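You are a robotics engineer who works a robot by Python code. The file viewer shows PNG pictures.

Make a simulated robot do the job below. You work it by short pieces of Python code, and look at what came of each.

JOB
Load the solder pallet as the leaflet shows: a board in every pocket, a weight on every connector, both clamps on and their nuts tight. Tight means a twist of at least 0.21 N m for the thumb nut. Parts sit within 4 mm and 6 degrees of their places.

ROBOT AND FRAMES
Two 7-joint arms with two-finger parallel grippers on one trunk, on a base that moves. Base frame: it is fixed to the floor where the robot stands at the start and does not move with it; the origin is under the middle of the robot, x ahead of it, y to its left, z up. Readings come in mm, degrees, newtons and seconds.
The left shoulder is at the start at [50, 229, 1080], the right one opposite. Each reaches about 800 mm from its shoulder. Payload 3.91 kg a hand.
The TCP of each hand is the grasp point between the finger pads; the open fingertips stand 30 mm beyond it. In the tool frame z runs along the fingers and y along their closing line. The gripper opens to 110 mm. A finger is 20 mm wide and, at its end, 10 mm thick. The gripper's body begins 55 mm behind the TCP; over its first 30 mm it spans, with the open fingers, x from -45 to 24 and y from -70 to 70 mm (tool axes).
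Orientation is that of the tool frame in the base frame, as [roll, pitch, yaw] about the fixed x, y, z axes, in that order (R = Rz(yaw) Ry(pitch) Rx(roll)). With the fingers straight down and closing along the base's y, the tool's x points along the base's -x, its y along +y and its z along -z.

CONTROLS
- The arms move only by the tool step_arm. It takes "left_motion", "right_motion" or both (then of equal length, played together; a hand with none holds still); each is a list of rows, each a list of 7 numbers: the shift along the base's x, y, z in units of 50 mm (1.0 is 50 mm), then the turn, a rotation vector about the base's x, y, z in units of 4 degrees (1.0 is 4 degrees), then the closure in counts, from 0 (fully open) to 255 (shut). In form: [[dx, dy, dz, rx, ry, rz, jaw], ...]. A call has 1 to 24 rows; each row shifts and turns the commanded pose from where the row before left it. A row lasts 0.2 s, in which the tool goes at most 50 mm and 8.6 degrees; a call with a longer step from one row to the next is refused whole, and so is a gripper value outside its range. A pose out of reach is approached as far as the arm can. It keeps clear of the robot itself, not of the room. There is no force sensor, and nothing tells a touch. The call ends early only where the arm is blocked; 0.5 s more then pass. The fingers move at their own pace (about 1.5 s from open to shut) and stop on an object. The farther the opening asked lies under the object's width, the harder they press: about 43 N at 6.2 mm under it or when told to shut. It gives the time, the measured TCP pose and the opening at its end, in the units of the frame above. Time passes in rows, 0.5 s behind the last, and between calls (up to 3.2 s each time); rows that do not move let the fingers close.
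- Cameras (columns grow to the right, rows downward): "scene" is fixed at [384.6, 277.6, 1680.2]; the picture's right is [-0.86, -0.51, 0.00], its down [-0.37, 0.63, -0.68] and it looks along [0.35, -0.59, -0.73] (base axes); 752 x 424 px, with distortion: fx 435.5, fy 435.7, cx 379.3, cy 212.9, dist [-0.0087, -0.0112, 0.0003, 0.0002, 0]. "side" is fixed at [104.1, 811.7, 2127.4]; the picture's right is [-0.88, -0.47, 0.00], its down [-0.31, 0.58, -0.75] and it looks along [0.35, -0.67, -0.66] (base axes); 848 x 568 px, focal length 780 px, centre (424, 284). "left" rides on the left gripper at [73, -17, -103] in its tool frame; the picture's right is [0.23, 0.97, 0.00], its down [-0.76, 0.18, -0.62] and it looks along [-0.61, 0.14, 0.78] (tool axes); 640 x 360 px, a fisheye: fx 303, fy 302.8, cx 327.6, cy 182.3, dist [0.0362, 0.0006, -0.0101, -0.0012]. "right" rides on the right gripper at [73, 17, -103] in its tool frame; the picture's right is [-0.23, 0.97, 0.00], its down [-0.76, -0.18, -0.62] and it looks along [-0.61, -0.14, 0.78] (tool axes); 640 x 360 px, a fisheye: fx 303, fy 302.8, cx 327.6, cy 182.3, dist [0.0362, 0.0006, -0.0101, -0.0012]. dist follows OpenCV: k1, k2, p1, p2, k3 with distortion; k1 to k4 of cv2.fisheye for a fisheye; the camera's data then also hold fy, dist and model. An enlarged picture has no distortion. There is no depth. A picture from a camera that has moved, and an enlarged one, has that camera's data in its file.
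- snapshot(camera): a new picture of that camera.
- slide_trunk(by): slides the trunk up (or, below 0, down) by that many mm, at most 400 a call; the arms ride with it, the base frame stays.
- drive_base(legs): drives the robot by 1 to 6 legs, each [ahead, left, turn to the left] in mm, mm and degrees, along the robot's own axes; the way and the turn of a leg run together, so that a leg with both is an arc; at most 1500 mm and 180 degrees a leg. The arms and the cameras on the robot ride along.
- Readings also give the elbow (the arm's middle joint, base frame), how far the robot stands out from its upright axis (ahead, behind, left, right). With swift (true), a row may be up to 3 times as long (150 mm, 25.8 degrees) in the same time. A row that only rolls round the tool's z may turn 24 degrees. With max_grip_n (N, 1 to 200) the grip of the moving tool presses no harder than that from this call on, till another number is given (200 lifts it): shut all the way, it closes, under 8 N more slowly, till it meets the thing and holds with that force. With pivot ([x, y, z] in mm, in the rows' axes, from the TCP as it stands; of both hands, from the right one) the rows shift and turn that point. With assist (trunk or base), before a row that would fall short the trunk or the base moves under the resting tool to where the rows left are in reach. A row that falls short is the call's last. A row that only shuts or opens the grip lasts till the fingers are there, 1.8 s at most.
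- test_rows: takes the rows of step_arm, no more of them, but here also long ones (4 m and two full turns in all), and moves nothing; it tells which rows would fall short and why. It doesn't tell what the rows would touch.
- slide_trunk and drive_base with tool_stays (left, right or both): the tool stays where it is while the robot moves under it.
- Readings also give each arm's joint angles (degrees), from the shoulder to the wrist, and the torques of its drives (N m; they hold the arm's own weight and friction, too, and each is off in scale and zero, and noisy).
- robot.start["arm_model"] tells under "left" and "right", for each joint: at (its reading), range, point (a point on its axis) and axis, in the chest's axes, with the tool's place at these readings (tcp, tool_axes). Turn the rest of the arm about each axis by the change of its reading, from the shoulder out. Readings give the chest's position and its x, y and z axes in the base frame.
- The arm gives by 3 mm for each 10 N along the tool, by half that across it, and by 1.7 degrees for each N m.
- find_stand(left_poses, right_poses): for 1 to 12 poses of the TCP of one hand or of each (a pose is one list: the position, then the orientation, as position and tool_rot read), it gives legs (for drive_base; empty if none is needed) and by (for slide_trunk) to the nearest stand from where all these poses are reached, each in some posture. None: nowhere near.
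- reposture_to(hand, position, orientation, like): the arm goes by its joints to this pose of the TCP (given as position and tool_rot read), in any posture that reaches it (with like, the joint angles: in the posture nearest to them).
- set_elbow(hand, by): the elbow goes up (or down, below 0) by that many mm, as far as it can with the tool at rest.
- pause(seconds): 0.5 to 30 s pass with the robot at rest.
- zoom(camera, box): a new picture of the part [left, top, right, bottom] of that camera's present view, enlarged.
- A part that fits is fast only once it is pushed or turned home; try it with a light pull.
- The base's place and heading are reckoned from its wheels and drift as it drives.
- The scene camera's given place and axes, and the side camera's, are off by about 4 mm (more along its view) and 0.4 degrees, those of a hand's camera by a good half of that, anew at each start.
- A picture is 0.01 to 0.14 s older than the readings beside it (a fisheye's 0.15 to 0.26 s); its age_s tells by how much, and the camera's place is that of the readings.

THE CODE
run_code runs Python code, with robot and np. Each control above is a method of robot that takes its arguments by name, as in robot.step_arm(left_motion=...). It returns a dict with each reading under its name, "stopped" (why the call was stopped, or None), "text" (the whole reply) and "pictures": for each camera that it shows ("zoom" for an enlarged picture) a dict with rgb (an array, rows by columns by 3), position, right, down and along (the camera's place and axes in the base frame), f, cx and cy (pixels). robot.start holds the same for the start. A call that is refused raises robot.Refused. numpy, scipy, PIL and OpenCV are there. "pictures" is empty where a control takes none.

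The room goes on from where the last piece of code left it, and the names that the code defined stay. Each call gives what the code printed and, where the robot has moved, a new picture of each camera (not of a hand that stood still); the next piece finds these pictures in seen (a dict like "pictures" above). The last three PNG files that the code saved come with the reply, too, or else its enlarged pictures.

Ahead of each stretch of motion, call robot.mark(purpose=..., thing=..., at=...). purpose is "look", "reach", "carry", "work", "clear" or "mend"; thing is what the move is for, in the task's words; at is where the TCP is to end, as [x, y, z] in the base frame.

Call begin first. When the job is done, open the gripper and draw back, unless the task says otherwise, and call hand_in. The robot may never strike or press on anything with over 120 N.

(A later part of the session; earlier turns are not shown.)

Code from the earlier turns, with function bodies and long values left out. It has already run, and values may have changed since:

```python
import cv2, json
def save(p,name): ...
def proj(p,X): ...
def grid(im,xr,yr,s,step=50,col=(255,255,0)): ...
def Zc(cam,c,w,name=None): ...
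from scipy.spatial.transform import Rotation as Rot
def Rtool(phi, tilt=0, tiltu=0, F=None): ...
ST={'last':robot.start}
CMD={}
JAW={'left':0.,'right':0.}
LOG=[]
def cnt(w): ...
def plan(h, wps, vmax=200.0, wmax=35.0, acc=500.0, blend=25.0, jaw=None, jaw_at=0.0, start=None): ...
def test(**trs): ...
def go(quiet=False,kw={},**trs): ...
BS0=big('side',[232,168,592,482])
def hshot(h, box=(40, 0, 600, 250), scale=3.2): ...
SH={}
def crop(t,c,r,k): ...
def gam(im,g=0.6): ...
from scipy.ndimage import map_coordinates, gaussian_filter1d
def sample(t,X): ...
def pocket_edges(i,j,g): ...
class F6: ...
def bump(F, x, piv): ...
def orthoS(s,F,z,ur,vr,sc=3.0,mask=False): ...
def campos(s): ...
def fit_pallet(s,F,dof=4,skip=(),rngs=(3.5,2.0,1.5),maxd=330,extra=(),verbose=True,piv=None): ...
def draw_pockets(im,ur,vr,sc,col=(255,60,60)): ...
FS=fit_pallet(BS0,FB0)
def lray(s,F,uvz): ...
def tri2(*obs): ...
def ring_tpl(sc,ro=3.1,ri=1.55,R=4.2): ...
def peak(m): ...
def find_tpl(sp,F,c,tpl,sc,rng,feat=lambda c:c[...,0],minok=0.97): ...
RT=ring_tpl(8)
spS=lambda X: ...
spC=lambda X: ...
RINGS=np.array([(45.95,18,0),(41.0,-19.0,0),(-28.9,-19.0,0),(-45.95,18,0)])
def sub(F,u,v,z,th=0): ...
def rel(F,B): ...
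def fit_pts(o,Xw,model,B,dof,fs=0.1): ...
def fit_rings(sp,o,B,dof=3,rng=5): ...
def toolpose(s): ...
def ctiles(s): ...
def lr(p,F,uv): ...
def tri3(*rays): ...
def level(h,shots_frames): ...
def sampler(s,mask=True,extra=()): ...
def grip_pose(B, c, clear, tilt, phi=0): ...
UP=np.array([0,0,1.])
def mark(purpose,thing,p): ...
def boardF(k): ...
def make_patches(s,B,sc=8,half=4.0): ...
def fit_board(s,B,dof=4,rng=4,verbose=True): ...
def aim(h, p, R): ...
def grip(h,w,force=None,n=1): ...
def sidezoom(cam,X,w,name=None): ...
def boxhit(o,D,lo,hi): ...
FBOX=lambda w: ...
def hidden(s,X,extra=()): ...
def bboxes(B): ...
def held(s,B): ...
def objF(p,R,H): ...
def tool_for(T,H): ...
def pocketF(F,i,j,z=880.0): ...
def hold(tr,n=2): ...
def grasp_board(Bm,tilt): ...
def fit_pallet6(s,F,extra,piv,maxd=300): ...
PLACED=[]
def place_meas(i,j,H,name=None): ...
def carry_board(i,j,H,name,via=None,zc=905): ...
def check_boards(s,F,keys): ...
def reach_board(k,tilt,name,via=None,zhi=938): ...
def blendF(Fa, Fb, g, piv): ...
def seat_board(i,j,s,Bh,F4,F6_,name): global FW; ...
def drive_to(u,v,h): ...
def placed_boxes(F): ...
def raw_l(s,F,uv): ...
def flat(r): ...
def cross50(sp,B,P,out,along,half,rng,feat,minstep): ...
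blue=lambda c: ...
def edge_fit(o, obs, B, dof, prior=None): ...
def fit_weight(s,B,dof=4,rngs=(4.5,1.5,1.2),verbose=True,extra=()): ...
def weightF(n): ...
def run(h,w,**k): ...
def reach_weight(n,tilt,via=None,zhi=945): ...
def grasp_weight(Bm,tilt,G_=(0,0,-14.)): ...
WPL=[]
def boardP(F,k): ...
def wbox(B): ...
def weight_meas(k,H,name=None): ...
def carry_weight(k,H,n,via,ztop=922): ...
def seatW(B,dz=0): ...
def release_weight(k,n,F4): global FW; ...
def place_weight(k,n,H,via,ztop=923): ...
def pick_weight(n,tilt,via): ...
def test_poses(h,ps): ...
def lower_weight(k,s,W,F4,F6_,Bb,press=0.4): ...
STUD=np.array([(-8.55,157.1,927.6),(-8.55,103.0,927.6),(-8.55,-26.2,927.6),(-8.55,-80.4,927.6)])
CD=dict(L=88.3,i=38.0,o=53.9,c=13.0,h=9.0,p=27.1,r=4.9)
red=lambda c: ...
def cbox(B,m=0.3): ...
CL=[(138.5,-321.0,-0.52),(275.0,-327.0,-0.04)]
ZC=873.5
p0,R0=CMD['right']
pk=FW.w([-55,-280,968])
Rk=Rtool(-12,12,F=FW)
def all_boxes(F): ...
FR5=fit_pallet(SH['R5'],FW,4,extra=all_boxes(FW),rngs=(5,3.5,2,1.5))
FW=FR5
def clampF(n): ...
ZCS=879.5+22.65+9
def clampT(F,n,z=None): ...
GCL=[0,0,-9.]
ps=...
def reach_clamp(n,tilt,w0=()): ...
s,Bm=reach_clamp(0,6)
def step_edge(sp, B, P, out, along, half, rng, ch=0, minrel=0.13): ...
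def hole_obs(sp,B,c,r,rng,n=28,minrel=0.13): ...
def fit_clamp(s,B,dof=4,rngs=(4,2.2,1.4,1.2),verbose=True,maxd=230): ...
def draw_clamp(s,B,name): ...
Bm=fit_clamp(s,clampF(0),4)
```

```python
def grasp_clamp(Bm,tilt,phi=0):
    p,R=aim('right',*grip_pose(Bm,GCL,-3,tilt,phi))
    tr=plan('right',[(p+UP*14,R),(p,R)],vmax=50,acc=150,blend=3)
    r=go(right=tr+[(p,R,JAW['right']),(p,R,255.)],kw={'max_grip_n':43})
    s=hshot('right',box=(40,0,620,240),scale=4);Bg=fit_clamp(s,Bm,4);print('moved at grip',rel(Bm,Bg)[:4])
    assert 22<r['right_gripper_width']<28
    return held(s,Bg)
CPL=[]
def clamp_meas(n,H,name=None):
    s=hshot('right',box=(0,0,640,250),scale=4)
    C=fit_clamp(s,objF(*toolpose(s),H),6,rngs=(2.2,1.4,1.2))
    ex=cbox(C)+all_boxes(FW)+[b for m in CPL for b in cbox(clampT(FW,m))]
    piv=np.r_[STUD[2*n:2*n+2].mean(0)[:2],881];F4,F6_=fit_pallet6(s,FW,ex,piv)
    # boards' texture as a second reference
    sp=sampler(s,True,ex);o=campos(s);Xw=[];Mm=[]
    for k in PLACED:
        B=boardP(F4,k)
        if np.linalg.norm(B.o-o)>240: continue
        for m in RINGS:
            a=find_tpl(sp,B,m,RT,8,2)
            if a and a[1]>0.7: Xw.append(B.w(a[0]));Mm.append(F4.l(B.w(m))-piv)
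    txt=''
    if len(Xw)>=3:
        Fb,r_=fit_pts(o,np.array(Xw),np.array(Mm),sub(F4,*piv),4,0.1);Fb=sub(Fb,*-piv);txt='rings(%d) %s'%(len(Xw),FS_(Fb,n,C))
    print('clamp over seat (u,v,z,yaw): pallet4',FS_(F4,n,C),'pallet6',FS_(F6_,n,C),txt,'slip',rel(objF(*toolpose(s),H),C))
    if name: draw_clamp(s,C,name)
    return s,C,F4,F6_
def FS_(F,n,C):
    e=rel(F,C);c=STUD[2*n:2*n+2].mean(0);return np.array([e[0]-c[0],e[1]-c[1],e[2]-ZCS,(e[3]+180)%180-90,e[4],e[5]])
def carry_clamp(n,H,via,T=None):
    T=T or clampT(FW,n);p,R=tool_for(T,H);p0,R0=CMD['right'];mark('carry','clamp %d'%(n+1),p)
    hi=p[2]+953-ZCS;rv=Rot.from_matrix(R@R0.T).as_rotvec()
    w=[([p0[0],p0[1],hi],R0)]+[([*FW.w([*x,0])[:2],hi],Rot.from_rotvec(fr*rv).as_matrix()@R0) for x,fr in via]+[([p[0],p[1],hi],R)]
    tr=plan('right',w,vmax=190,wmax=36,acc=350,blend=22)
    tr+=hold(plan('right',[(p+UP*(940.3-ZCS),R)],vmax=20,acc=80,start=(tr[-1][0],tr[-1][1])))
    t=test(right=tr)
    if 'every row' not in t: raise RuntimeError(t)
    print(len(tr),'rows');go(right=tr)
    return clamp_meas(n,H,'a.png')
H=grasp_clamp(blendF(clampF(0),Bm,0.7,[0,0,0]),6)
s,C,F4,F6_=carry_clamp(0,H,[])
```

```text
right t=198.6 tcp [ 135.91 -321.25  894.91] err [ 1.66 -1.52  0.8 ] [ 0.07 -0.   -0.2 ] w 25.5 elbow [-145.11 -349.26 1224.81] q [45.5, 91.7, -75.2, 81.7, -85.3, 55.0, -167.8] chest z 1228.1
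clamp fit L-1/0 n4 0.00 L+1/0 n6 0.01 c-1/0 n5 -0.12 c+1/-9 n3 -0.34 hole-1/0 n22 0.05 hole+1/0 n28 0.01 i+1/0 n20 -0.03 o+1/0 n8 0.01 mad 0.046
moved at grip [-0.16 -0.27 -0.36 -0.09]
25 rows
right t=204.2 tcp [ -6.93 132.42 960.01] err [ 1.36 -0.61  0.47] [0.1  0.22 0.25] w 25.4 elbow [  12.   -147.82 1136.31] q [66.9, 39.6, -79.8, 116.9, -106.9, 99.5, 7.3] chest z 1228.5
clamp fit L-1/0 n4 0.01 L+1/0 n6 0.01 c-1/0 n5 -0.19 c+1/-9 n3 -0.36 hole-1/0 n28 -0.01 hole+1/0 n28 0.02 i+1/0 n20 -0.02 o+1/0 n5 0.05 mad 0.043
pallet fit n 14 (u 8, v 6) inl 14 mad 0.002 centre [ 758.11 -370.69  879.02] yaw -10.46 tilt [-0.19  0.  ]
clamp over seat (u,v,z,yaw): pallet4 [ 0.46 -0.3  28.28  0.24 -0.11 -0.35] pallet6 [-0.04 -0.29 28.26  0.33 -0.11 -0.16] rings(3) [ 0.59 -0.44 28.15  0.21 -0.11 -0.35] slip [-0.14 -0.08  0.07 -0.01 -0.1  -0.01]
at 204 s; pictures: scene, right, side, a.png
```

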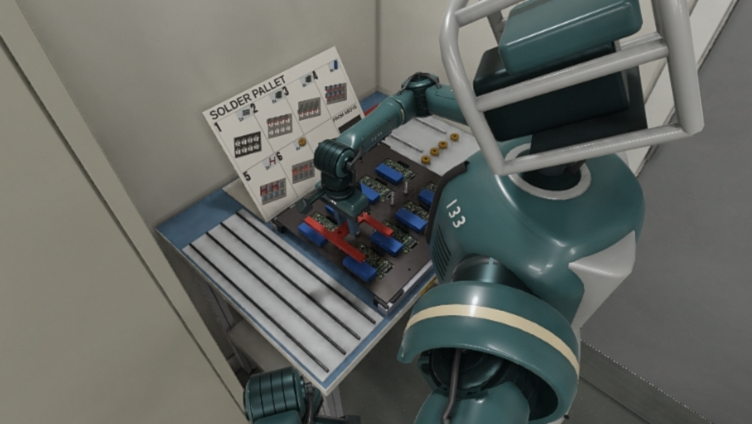

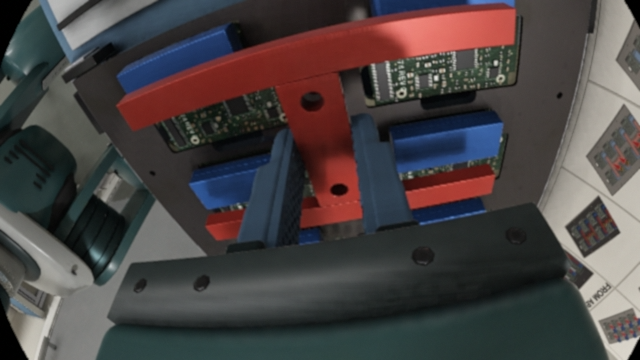

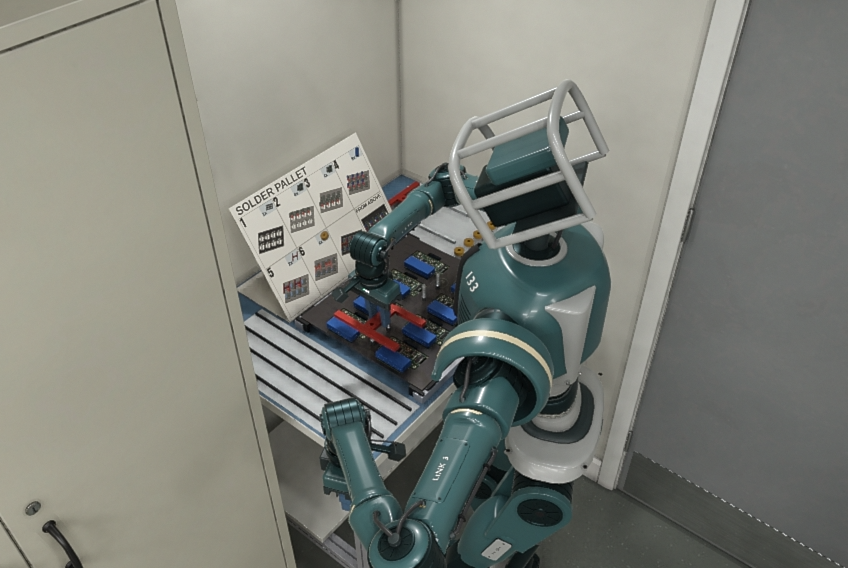

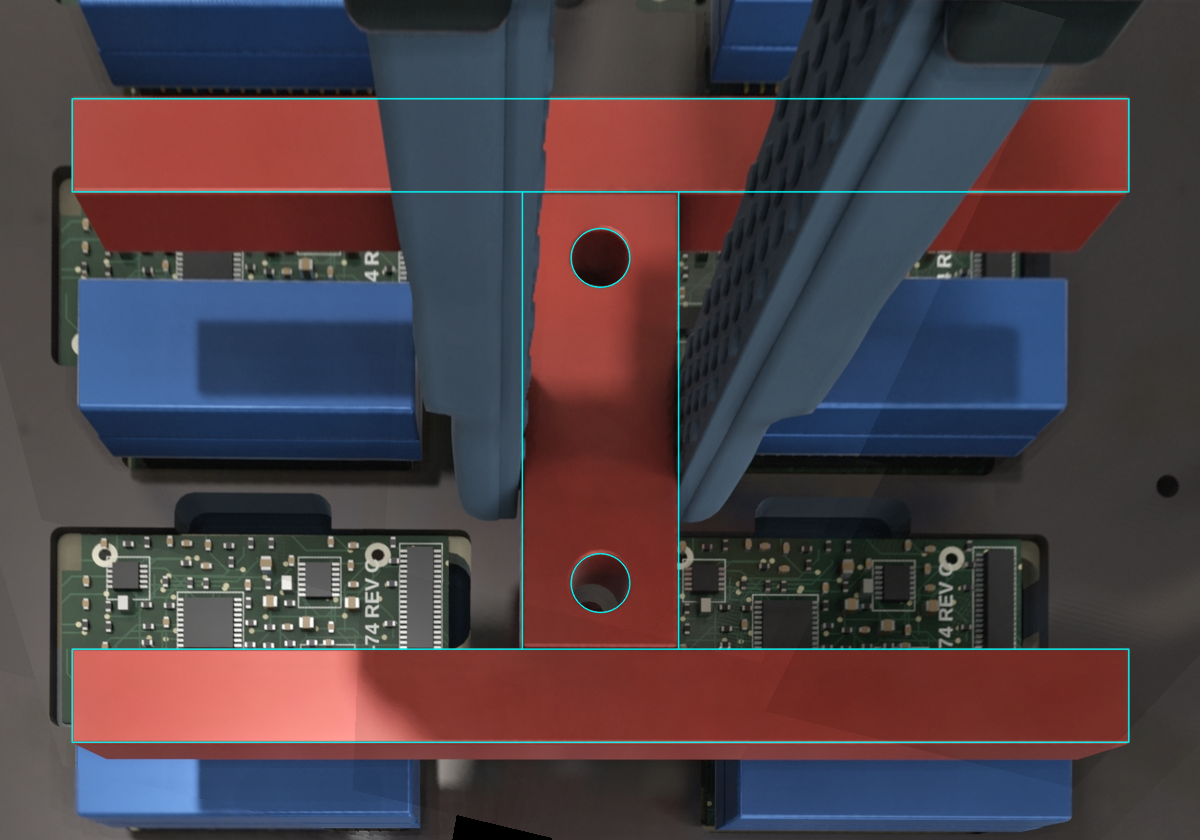

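```python
def lower_clamp(n,s,C,F4,F6_,dz,g=0.4,flip=False):
    e=(FS_(F4,n,C)+FS_(F6_,n,C))/2;p,R=CMD['right']
    c=C.o;dR=Rot.from_euler('z',-g*e[3],degrees=True).as_matrix()
    p2=c+dR@(p-c)-g*(FW.R@np.r_[e[:2],0]);R2=dR@R
    if dz is None: dz=e[2]+0.2
    H=held(s,C)
    go(right=hold(plan('right',[(p2-UP*min(3,dz/2),R2),(p2-UP*dz,R2)],vmax=22,acc=80,blend=1.5)))
    print(LOG[-2]['right_joint torques'],LOG[-1]['right_joint torques'])
    return clamp_meas(n,H,'a.png')
z_=sidezoom('side',(-8,130,935),130);print('side',FS_(FS,0,fit_clamp(z_,clampT(FS,0,ZCS+28.2),3,(2.2,1.4))))
s,C,F4,F6_=lower_clamp(0,s,C,F4,F6_,10)
e=FS_(F4,0,C)
if e[2]<19.8:
    s,C,F4,F6_=lower_clamp(0,s,C,F4,F6_,None,0.2)
```

```text
clamp fit L-1/-9 n6 -0.06 L+1/0 n3 -0.35 c-1/-9 n5 -0.11 c+1/0 n7 -0.29 hole-1/0 n28 0.10 hole+1/0 n3 0.93 i-1/-9 n9 0.12 i+1/0 n16 0.23 o-1/-9 n26 0.22 o+1/0 n11 0.23 mad 0.203
side [ 0.95 -0.1  28.2   0.3   0.    0.  ]
right t=205.5 tcp [ -8.57 133.64 950.71] err [-0.2   0.5   1.17] [-0.1   0.13 -0.02] w 25.4 elbow [   9.94 -146.56 1132.81] q [66.1, 39.3, -80.5, 116.2, -108.2, 98.8, 7.3] chest z 1228.5
[12.28, 1.05, 5.85, 2.16, -0.04, 0.1, 0.12] [11.97, 1.22, 6.15, 2.37, -0.11, -0.09, 0.04]
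clamp fit L-1/0 n4 0.02 L+1/0 n6 0.01 c-1/0 n5 -0.17 c+1/-9 n3 -0.37 hole-1/0 n28 0.03 hole+1/0 n28 0.00 i+1/0 n20 -0.02 o+1/0 n8 0.17 mad 0.045
pallet fit n 15 (u 9, v 6) inl 15 mad 0.003 centre [ 758.04 -370.83  877.42] yaw -10.33 tilt [-0.11  0.19]
clamp over seat (u,v,z,yaw): pallet4 [ 0.7  -0.1  19.45 -0.05  0.02 -0.15] pallet6 [ 0.39  0.11 19.43 -0.01  0.22 -0.04] rings(3) [ 0.81 -0.2  19.36 -0.09  0.02 -0.15] slip [ 0.02  0.01 -0.02 -0.02  0.02 -0.01]
right t=207.2 tcp [ -9.85 133.41 931.61] err [-1.37  0.27  1.71] [-0.11  0.03 -0.02] w 25.4 elbow [   7.29 -142.06 1123.31] q [64.3, 39.2, -81.9, 115.2, -110.8, 96.8, 6.8] chest z 1228.6
[11.97, 1.22, 6.15, 2.37, -0.11, -0.09, 0.04] [10.84, 0.7, 4.96, 1.62, 0.03, -0.28, 0.07]
clamp fit L-1/0 n4 0.01 L+1/0 n6 -0.05 c-1/0 n5 -0.18 c+1/-9 n3 -0.36 hole-1/0 n20 -0.12 hole+1/0 n22 -0.19 i+1/0 n20 0.00 o+1/0 n8 0.06 mad 0.095
pallet fit n 11 (u 5, v 6) inl 11 mad 0.007 centre [ 758.45 -371.11  876.9 ] yaw -10.27 tilt [-0.04  0.12]
clamp over seat (u,v,z,yaw): pallet4 [0.19 0.13 0.49 0.03 0.02 0.04] pallet6 [0.09 0.23 0.5  0.06 0.15 0.08] rings(3) [ 0.31 -0.    0.39  0.01  0.02  0.04] slip [-0.02 -0.01  0.03  0.02  0.02  0.03]
at 207 s; pictures: scene, right, side, a.png
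```

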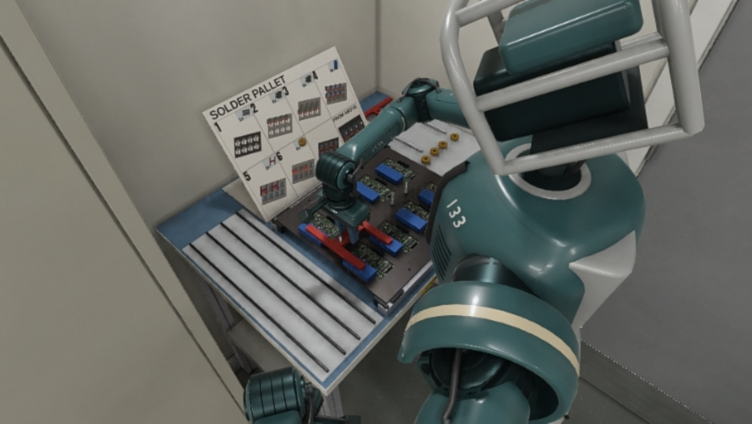

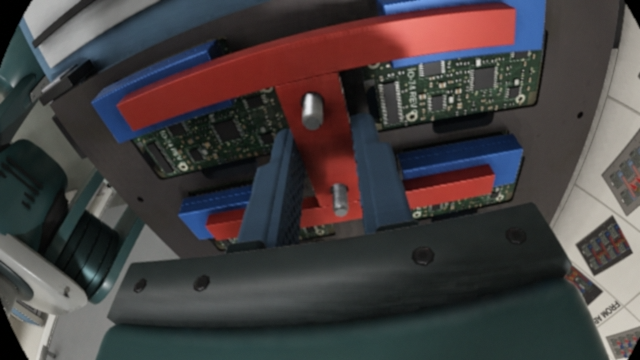

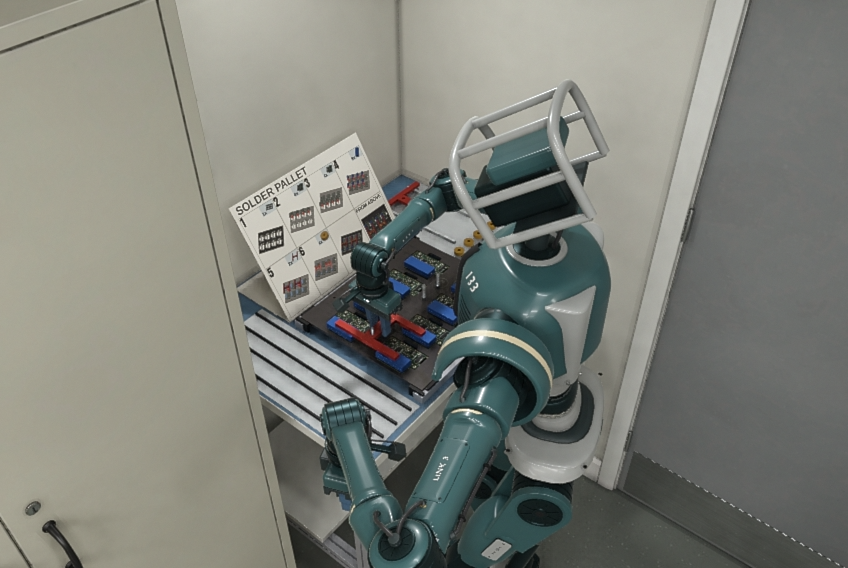

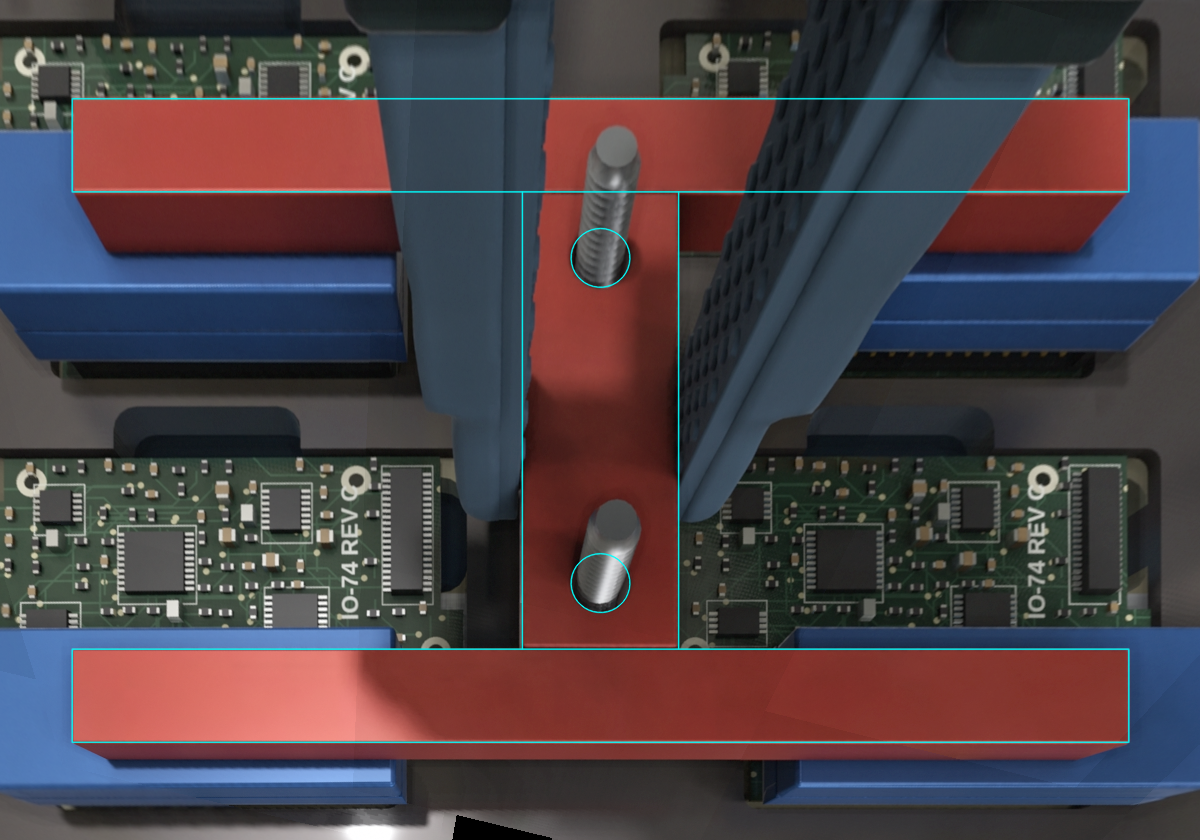

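```python
def release_clamp(n,F4):
    global FW
    p,R=CMD['right'];mark('clear','clamp %d'%(n+1),p+UP*45)
    go(right=[(p,R,cnt(38.5))],quiet=True);CPL.append(n)
    FW=blendF(FW,F6(F4.R,np.r_[F4.o[:2],FW.o[2]]),0.6,np.r_[STUD[2*n][:2],900])
release_clamp(0,F4);ZCS=911.5
p0,R0=CMD['right'];B=clampF(1);p,R=grip_pose(B,GCL,-3,-16,-180)
rv=Rot.from_matrix(R@R0.T).as_rotvec();print(np.degrees(rv))
mark('reach','clamp 2',p);hi=FW.w([0,0,975])[2]
run('right',[([p0[0],p0[1],hi],R0),(FW.w([120,-290,970]),Rot.from_rotvec(0.8*rv).as_matrix()@R0),(p+UP*52,R),(p+UP*24,R)],vmax=225,wmax=40,acc=450,blend=20)
s=hshot('right',box=(20,0,620,250),scale=4)
Bm=fit_clamp(s,B,4);print('found',rel(B,Bm)[:4]);draw_clamp(s,Bm,'a.png')
```

```text
[ 13.83 -20.08 -88.42]
right t=211.9 tcp [ 266.13 -326.16  916.91] err [-0.6   0.83 -0.18] [ 0.   -0.1   0.31] w 38.5 elbow [ -72.9  -303.12 1180.81] q [61.6, 73.0, -76.8, 50.6, -86.5, 58.0, -2.3] chest z 1226.0
clamp fit L-1/0 n6 -0.18 L+1/0 n3 -0.25 c-1/-9 n10 -0.31 c+1/0 n10 -0.28 hole-1/0 n28 -0.15 hole+1/0 n28 -0.28 o-1/0 n9 0.01 o+1/0 n26 0.04 mad 0.169
found [-0.44  1.73  1.84  0.09]
at 212 s; pictures: scene, right, side, a.png
```

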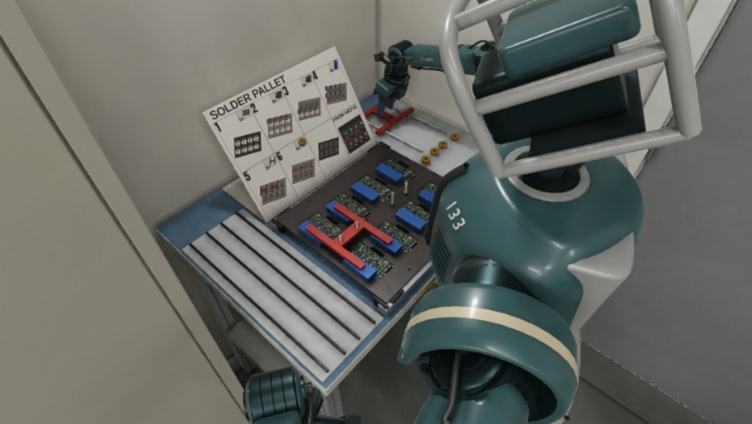

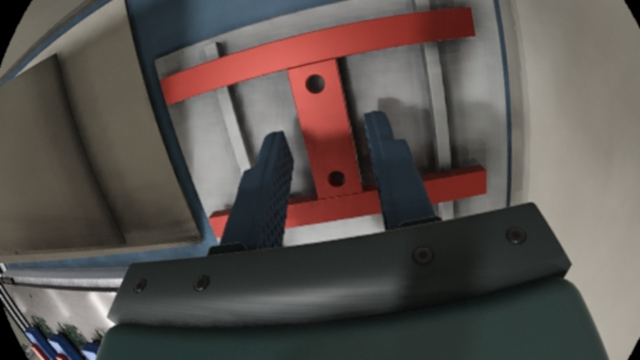

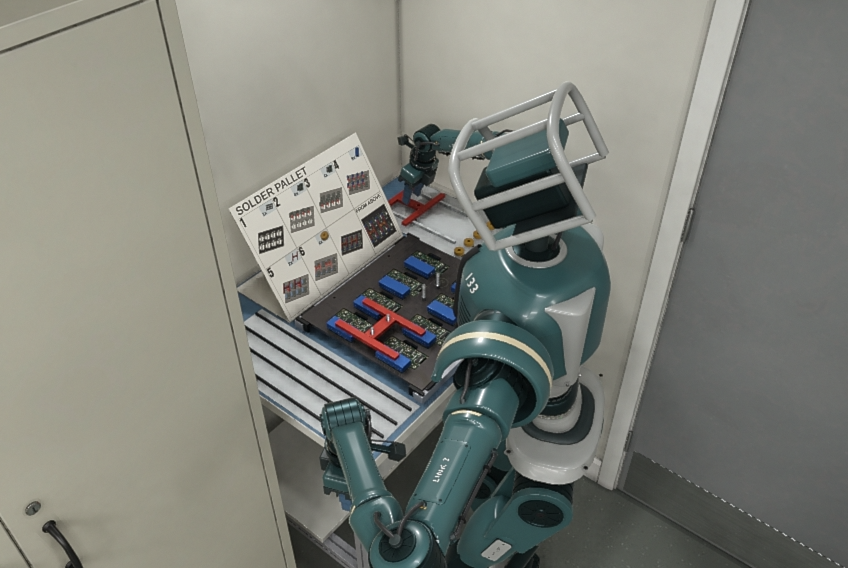

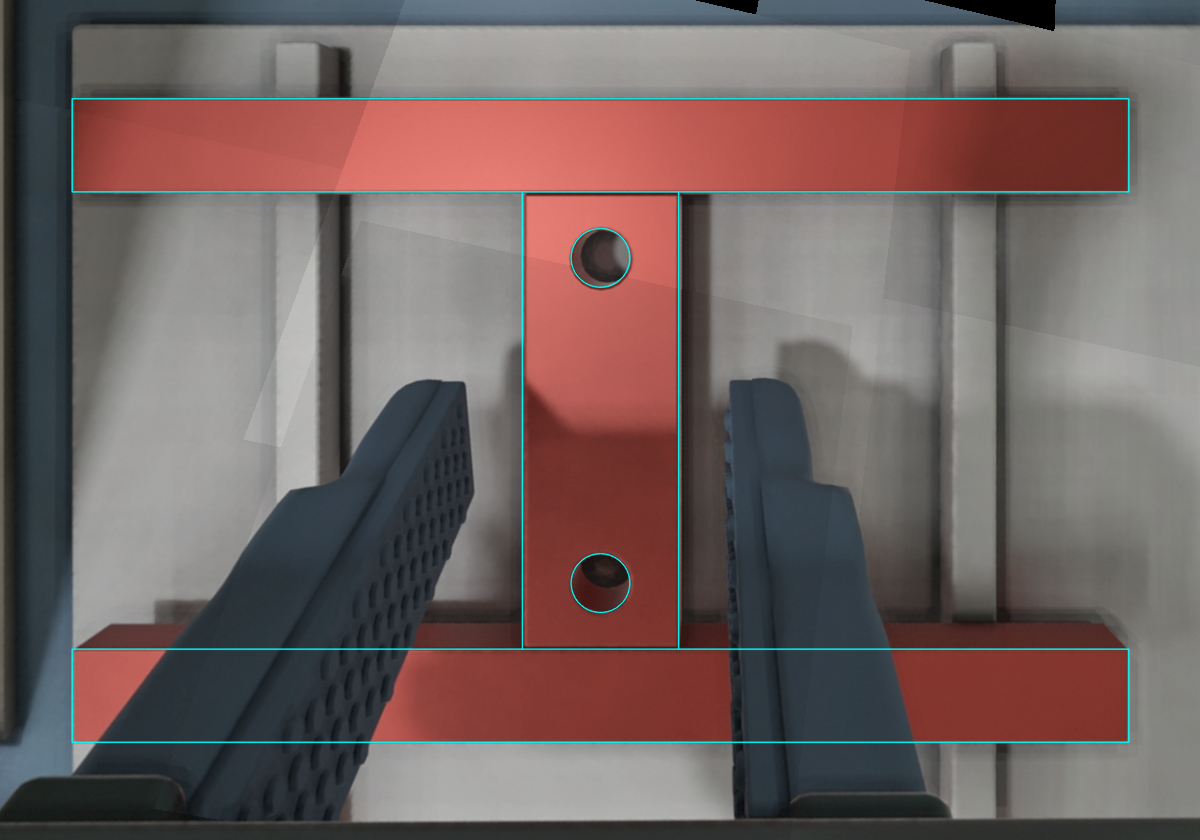

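```python
H=grasp_clamp(blendF(clampF(1),Bm,0.65,[0,0,0]),-16,-180)
T=sub(clampT(FW,1),0,0,0,180)
s,C,F4,F6_=carry_clamp(1,H,[((140,-312),0.1)],T)
z_=sidezoom('side',(-8,-53,935),130,'b.png');print('side',FS_(FS,1,fit_clamp(z_,clampT(FS,1,ZCS+FS_(F4,1,C)[2]),3,(2.2,1.4))))
```

```text
right t=213.8 tcp [ 265.43 -325.68  893.21] err [-1.01  0.2  -1.08] [-0.1  -0.07 -0.06] w 25.3 elbow [ -68.53 -293.59 1171.51] q [59.1, 71.4, -77.1, 48.7, -85.4, 55.3, -2.5] chest z 1226.0
clamp fit L-1/0 n3 -0.19 L+1/0 n3 -0.20 c-1/-9 n3 -0.45 c+1/0 n6 -0.25 hole-1/0 n28 -0.10 hole+1/0 n28 -0.30 o+1/0 n26 0.02 mad 0.132
moved at grip [-0.32  0.25  0.8  -0.1 ]
27 rows
right t=219.9 tcp [ -7.43 -60.87 959.51] err [0.86 0.38 0.41] [-0.21 -0.1  -0.18] w 25.3 elbow [-161.26 -355.61 1235.81] q [52.8, 95.1, -74.2, 132.6, -94.0, 58.4, -31.4] chest z 1226.0
clamp fit L-1/0 n3 -0.07 L+1/0 n3 -0.05 c-1/-9 n3 -0.37 c+1/0 n6 -0.12 hole-1/0 n28 0.08 hole+1/0 n28 -0.07 o+1/0 n26 0.05 mad 0.072
pallet fit n 40 (u 23, v 17) inl 36 mad 0.040 centre [ 757.71 -371.43  878.37] yaw -10.38 tilt [-0.13  0.  ]
clamp over seat (u,v,z,yaw): pallet4 [ 1.17  0.52 28.49 -0.13 -0.51 -0.  ] pallet6 [ 0.88  0.51 28.5  -0.12 -0.52 -0.13] rings(13) [ 1.22  0.47 28.43 -0.19 -0.51 -0.  ] slip [ 0.14 -0.06  0.03 -0.07 -0.3   0.12]
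clamp fit L-1/-9 n3 0.01 L+1/0 n6 0.14 c-1/-9 n4 0.00 c+1/0 n9 -0.11 hole-1/0 n28 0.05 hole+1/0 n4 -0.54 i-1/-9 n10 0.12 i+1/0 n15 0.27 o-1/-9 n22 0.39 o+1/0 n9 0.19 mad 0.229
side [ 1.41  0.33 28.49 -0.16  0.    0.  ]
at 220 s; pictures: scene, right, side, a.png, b.png
```

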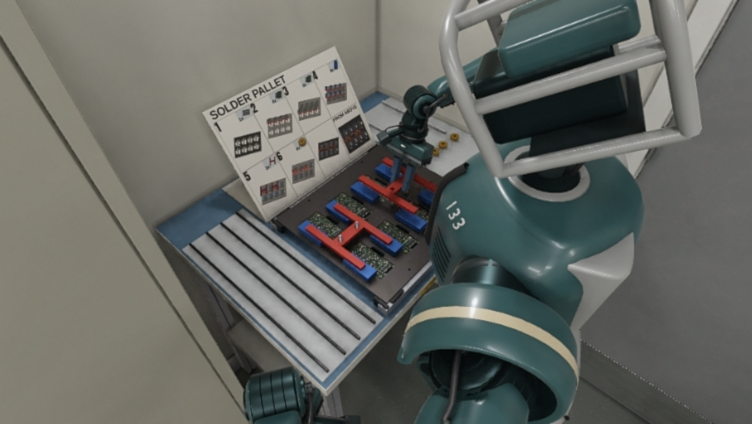

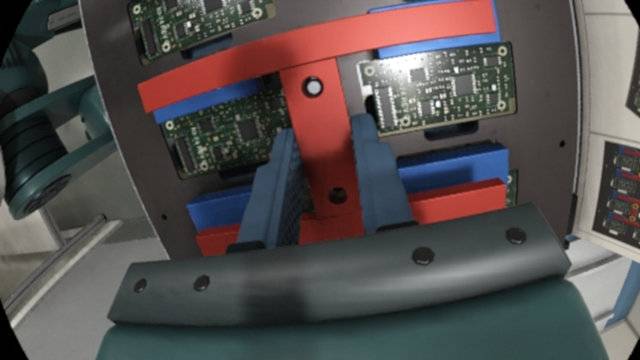

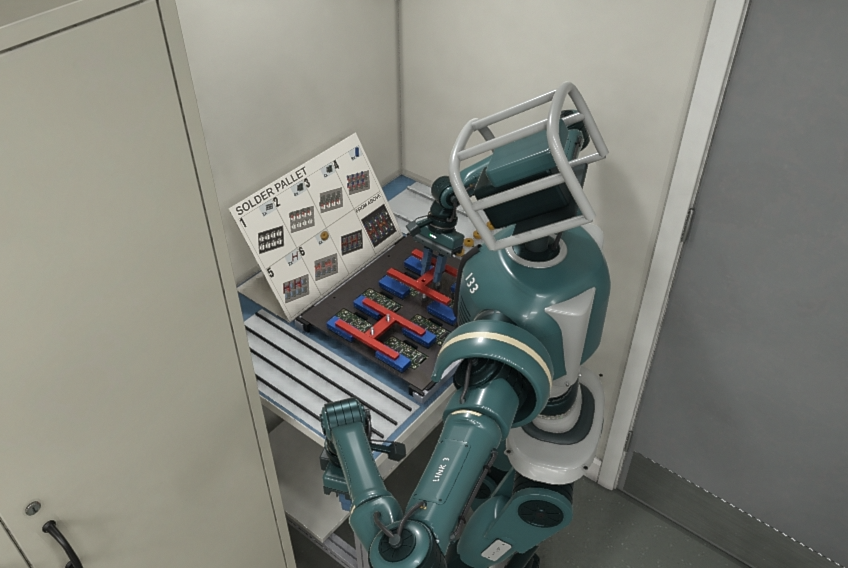

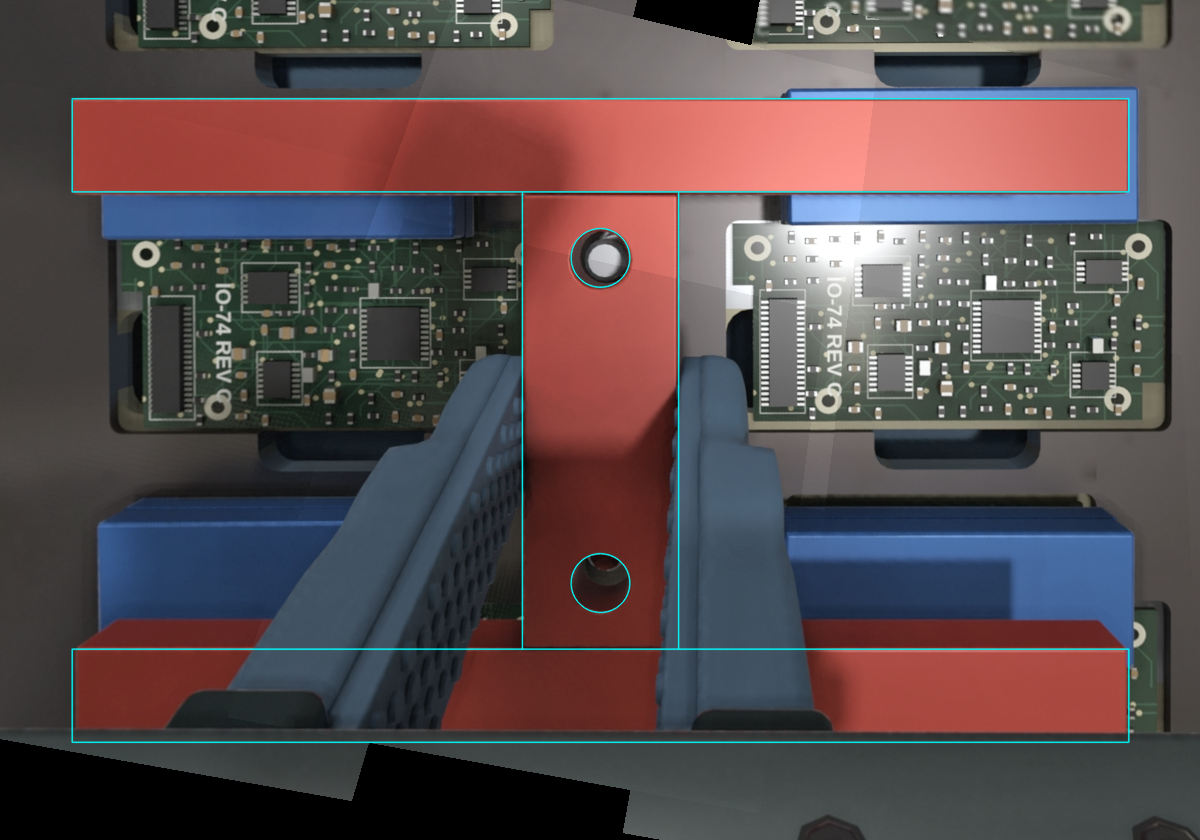

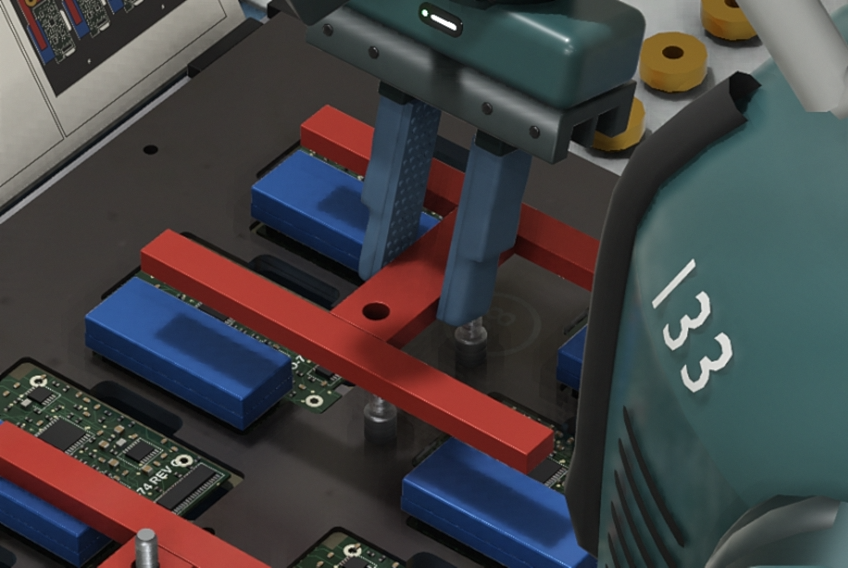

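```python
s,C,F4,F6_=lower_clamp(1,s,C,F4,F6_,10,0.65)
e=FS_(F4,1,C)
if e[2]<20.3:
    s,C,F4,F6_=lower_clamp(1,s,C,F4,F6_,None,0.3)
```

```text
right t=221.2 tcp [ -8.47 -61.87 950.21] err [ 0.47 -0.29  1.11] [-0.21 -0.1  -0.26] w 25.3 elbow [-159.4  -353.54 1236.51] q [51.6, 94.7, -75.3, 132.0, -95.5, 56.8, -31.3] chest z 1226.0
[4.49, 5.25, 4.81, 1.39, 0.22, -0.45, 0.06] [4.92, 5.96, 5.18, 1.73, 0.14, -0.44, 0.1]
clamp fit L-1/0 n3 -0.09 L+1/0 n3 -0.08 c-1/-9 n3 -0.37 c+1/0 n6 -0.12 hole-1/0 n28 0.06 hole+1/0 n28 -0.06 o+1/0 n26 0.05 mad 0.078
pallet fit n 35 (u 19, v 16) inl 34 mad 0.037 centre [ 758.21 -370.64  878.77] yaw -10.44 tilt [-0.12  0.02]
clamp over seat (u,v,z,yaw): pallet4 [ 0.21 -0.71 18.07 -0.16 -0.5  -0.01] pallet6 [-0.03 -0.71 18.11 -0.16 -0.52 -0.12] rings(12) [ 0.28 -0.74 18.   -0.22 -0.5  -0.01] slip [-0.01  0.   -0.02 -0.    0.02 -0.03]
right t=223.0 tcp [ -8.38 -60.13 931.51] err [0.58 1.24 0.7 ] [-0.11 -0.    0.02] w 25.3 elbow [-150.95 -350.28 1231.91] q [49.8, 93.0, -76.7, 130.5, -97.9, 54.5, -31.4] chest z 1226.0
[4.92, 5.96, 5.18, 1.73, 0.14, -0.44, 0.1] [4.65, 5.58, 4.65, 1.36, 0.04, -0.34, 0.03]
clamp fit L-1/0 n3 -0.02 L+1/0 n3 -0.03 c-1/-9 n3 -0.46 c+1/0 n6 0.01 hole-1/0 n19 -0.16 hole+1/0 n19 -0.08 o+1/0 n26 0.02 mad 0.055
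pallet fit n 36 (u 19, v 17) inl 30 mad 0.039 centre [ 757.09 -371.32  878.28] yaw -10.34 tilt [-0.11  0.11]
clamp over seat (u,v,z,yaw): pallet4 [ 1.08  0.37  0.13  0.32 -0.33  0.26] pallet6 [ 0.84  0.55  0.33  0.33 -0.44  0.16] rings(14) [ 1.09  0.4   0.13  0.28 -0.33  0.26] slip [ 0.05 -0.1  -0.09 -0.   -0.02  0.14]
at 223 s; pictures: scene, right, side, a.png
```

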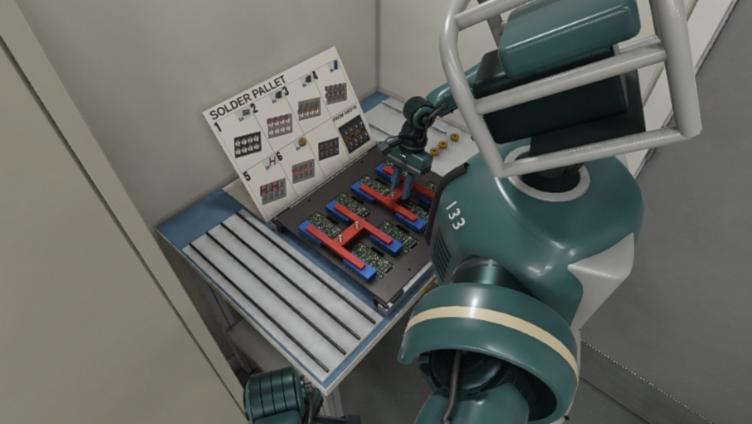

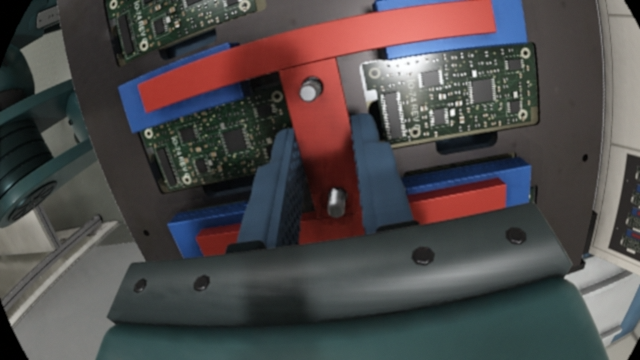

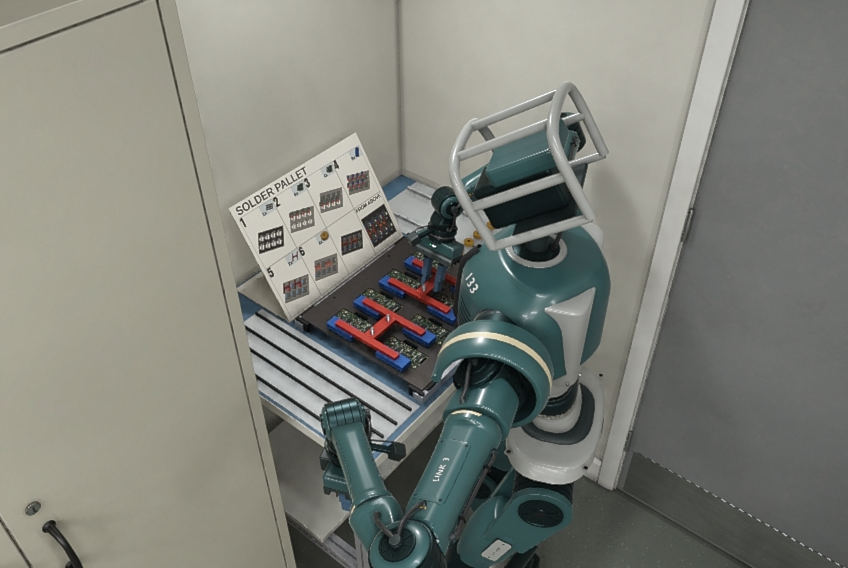

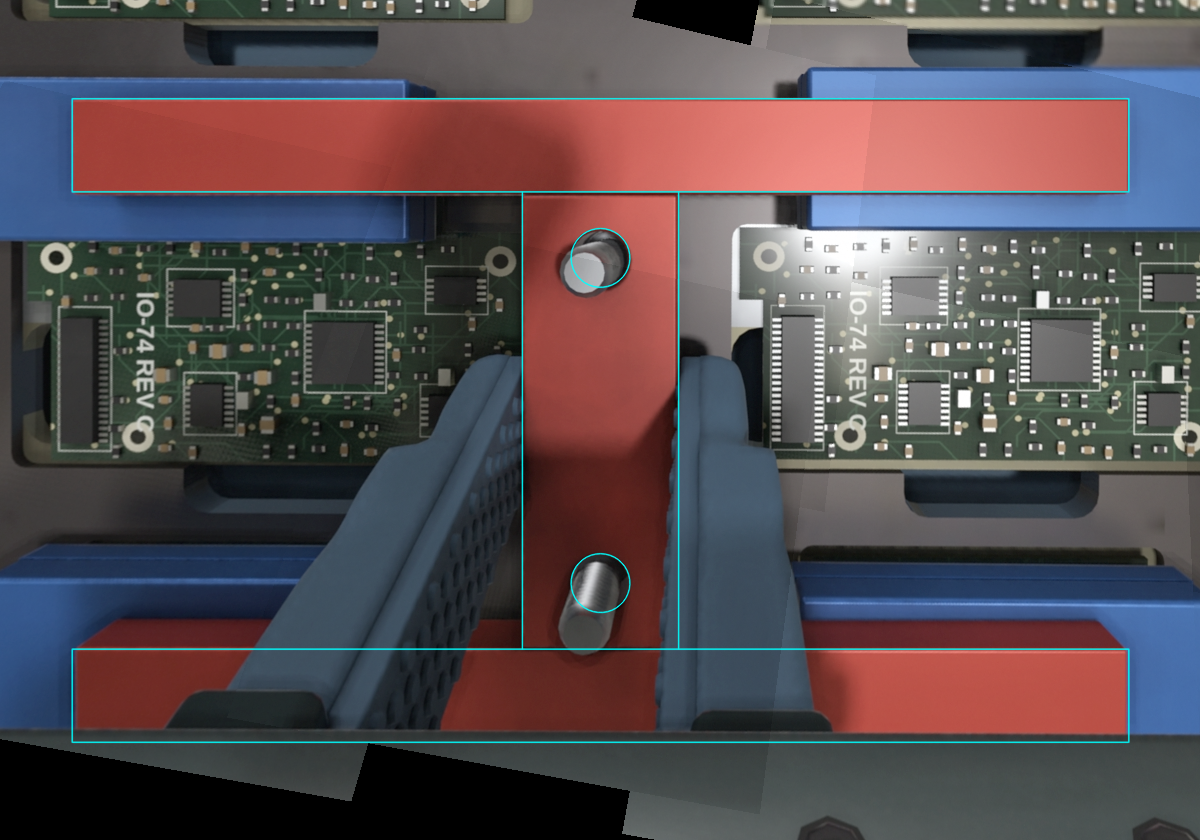

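```python
release_clamp(1,F4)
s,C,F4,F6_=clamp_meas(1,held(s,C))
NUTS=[(45.9,-241.0),(48.3,-286.6),(48.3,-329.3),(43.7,-385.2)];ZN=869.7
def nutF(n): return sub(FW,*NUTS[n],ZN,0)
GN=[0,0,-14.]
p0,R0=CMD['right'];p,R=grip_pose(nutF(0),GN,3,0,-75)
mark('reach','thumb nut 1',p);hi=FW.w([0,0,972])[2]
run('right',[([p0[0],p0[1],hi],R0),(FW.w([38,-205,962]),R),(p+UP*38,R),(p+UP*22,R)],vmax=200,wmax=40,acc=400,blend=18)
s=hshot('right',box=(200,0,470,230),scale=4)
B=nutF(0);print(B.l(campos(s)))
ur=(-24,24);vr=(-24,24)
save(np.hstack([grid(gam(orthoS(x,sub(F,*NUTS[0],ZN),0,ur,vr,13),0.8),ur,vr,13,5) for x,F in ((s,FW),(BS0,FS))]),'a.png')
zz=Zc('right',proj(s['raw'],B.w([0,0,-5]))[0],110);save(gam(zz['rgb'],0.7),'b.png')
```

```text
clamp fit L-1/0 n3 0.00 L+1/0 n3 -0.01 c-1/-9 n10 -0.41 c+1/0 n10 -0.10 hole-1/0 n22 -0.14 hole+1/0 n20 -0.10 o+1/0 n26 0.01 mad 0.075
pallet fit n 35 (u 19, v 16) inl 30 mad 0.037 centre [ 757.42 -371.66  878.2 ] yaw -10.30 tilt [-0.1   0.02]
clamp over seat (u,v,z,yaw): pallet4 [ 0.42  0.59 -0.01  0.24 -0.06  0.14] pallet6 [ 0.22  0.59  0.03  0.25 -0.08  0.04] rings(11) [ 0.51  0.52 -0.09  0.2  -0.06  0.14] slip [-0.2   0.2  -0.3  -0.03  0.23 -0.13]
right t=226.0 tcp [  44.97 -240.99  913.21] err [-0.93  0.01  2.51] [ 0.   -0.   -0.29] w 38.2 elbow [-184.74 -360.02 1257.21] q [53.9, 100.4, -84.8, 109.2, -94.4, 59.4, -72.5] chest z 1231.4
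[ -2.38  75.95 140.78]
at 226 s; pictures: scene, right, side, a.png, b.png
```

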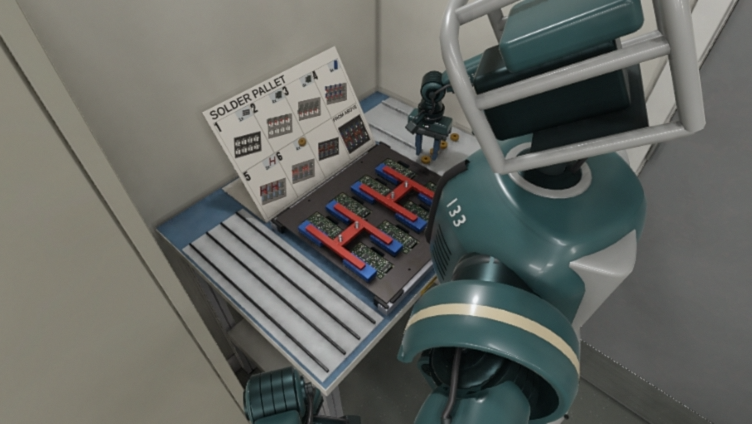

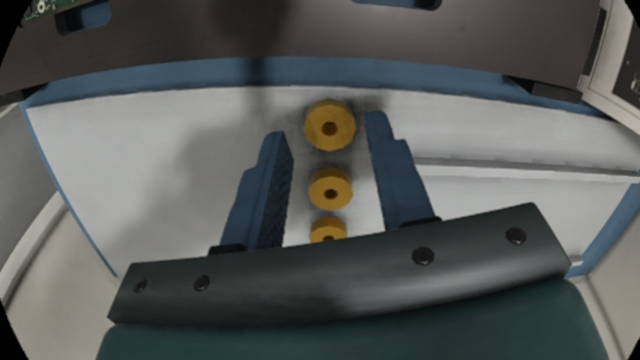

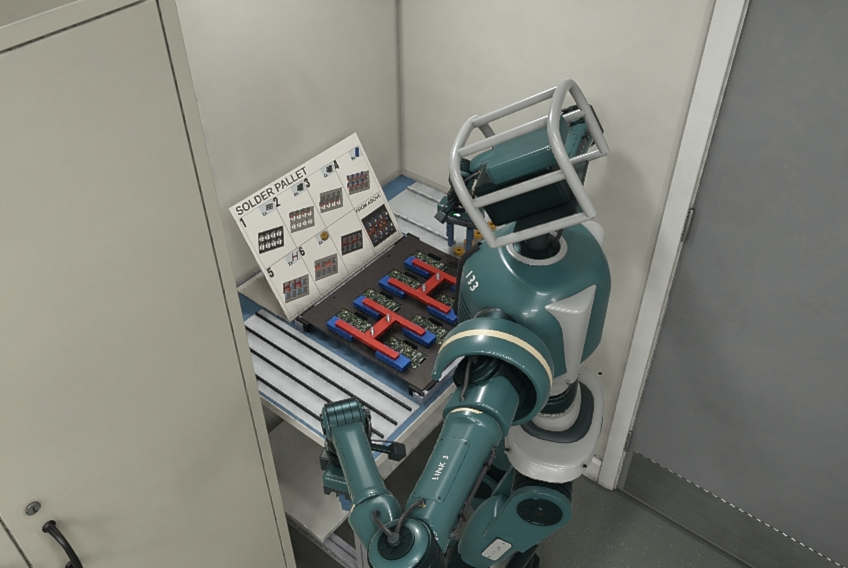

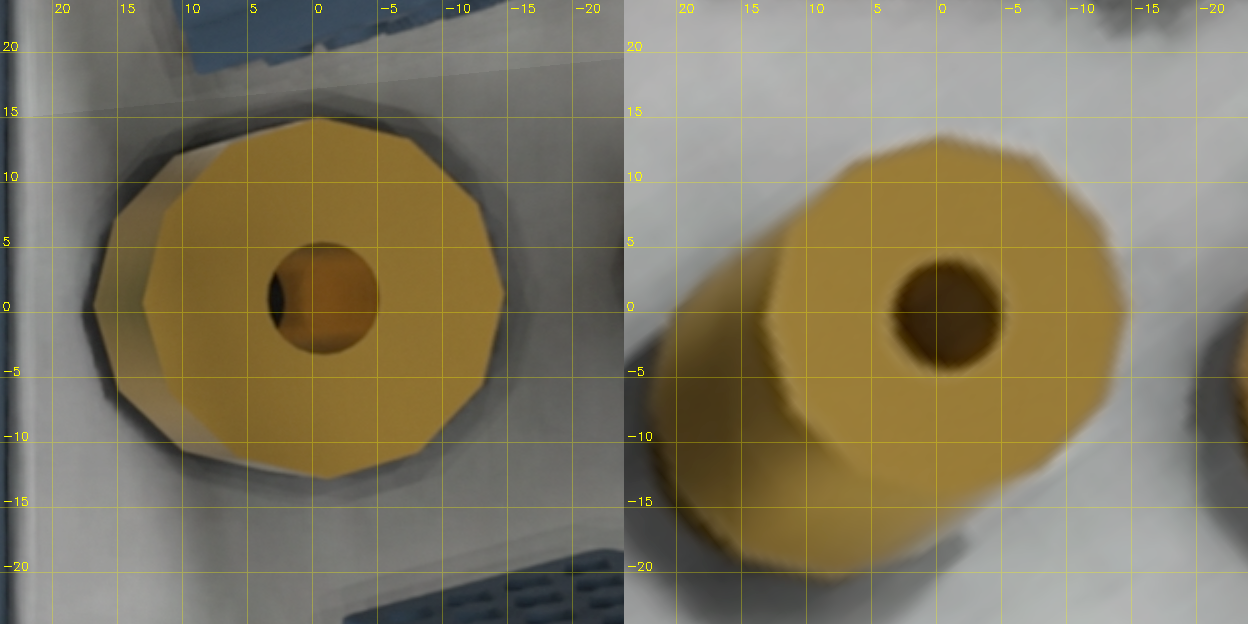

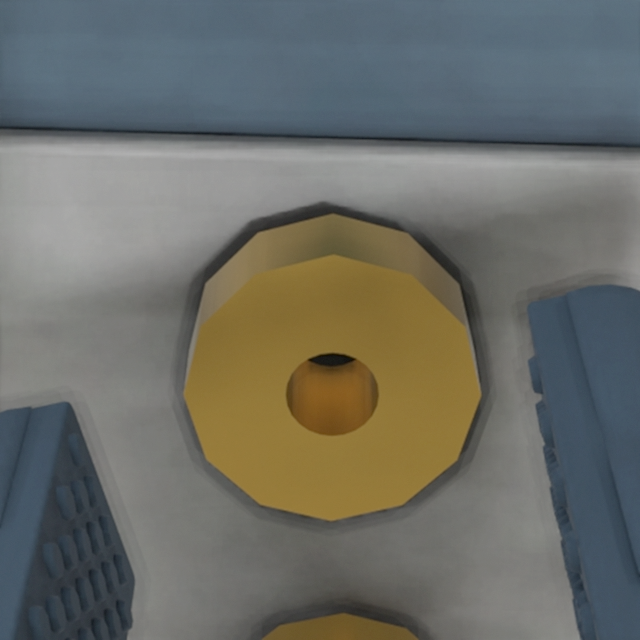

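```python
import inspect
a=robot.snapshot(camera='right')['pictures']['right'];save(cv2.resize(gam(a['rgb'],0.8),None,fx=2,fy=2,interpolation=cv2.INTER_CUBIC),'a.png')
c=proj(a,nutF(0).o)[0];print(c)
z=Zc('right',c+[0,5],107);save(cv2.resize(gam(z['rgb'],0.7),None,fx=2,fy=2,interpolation=cv2.INTER_CUBIC),'b.png')
z=sidezoom('side',[0,-60,880],420,'c.png')
```

```text
[327.49 121.29]
at 226 s; pictures: a.png, b.png, c.png
```

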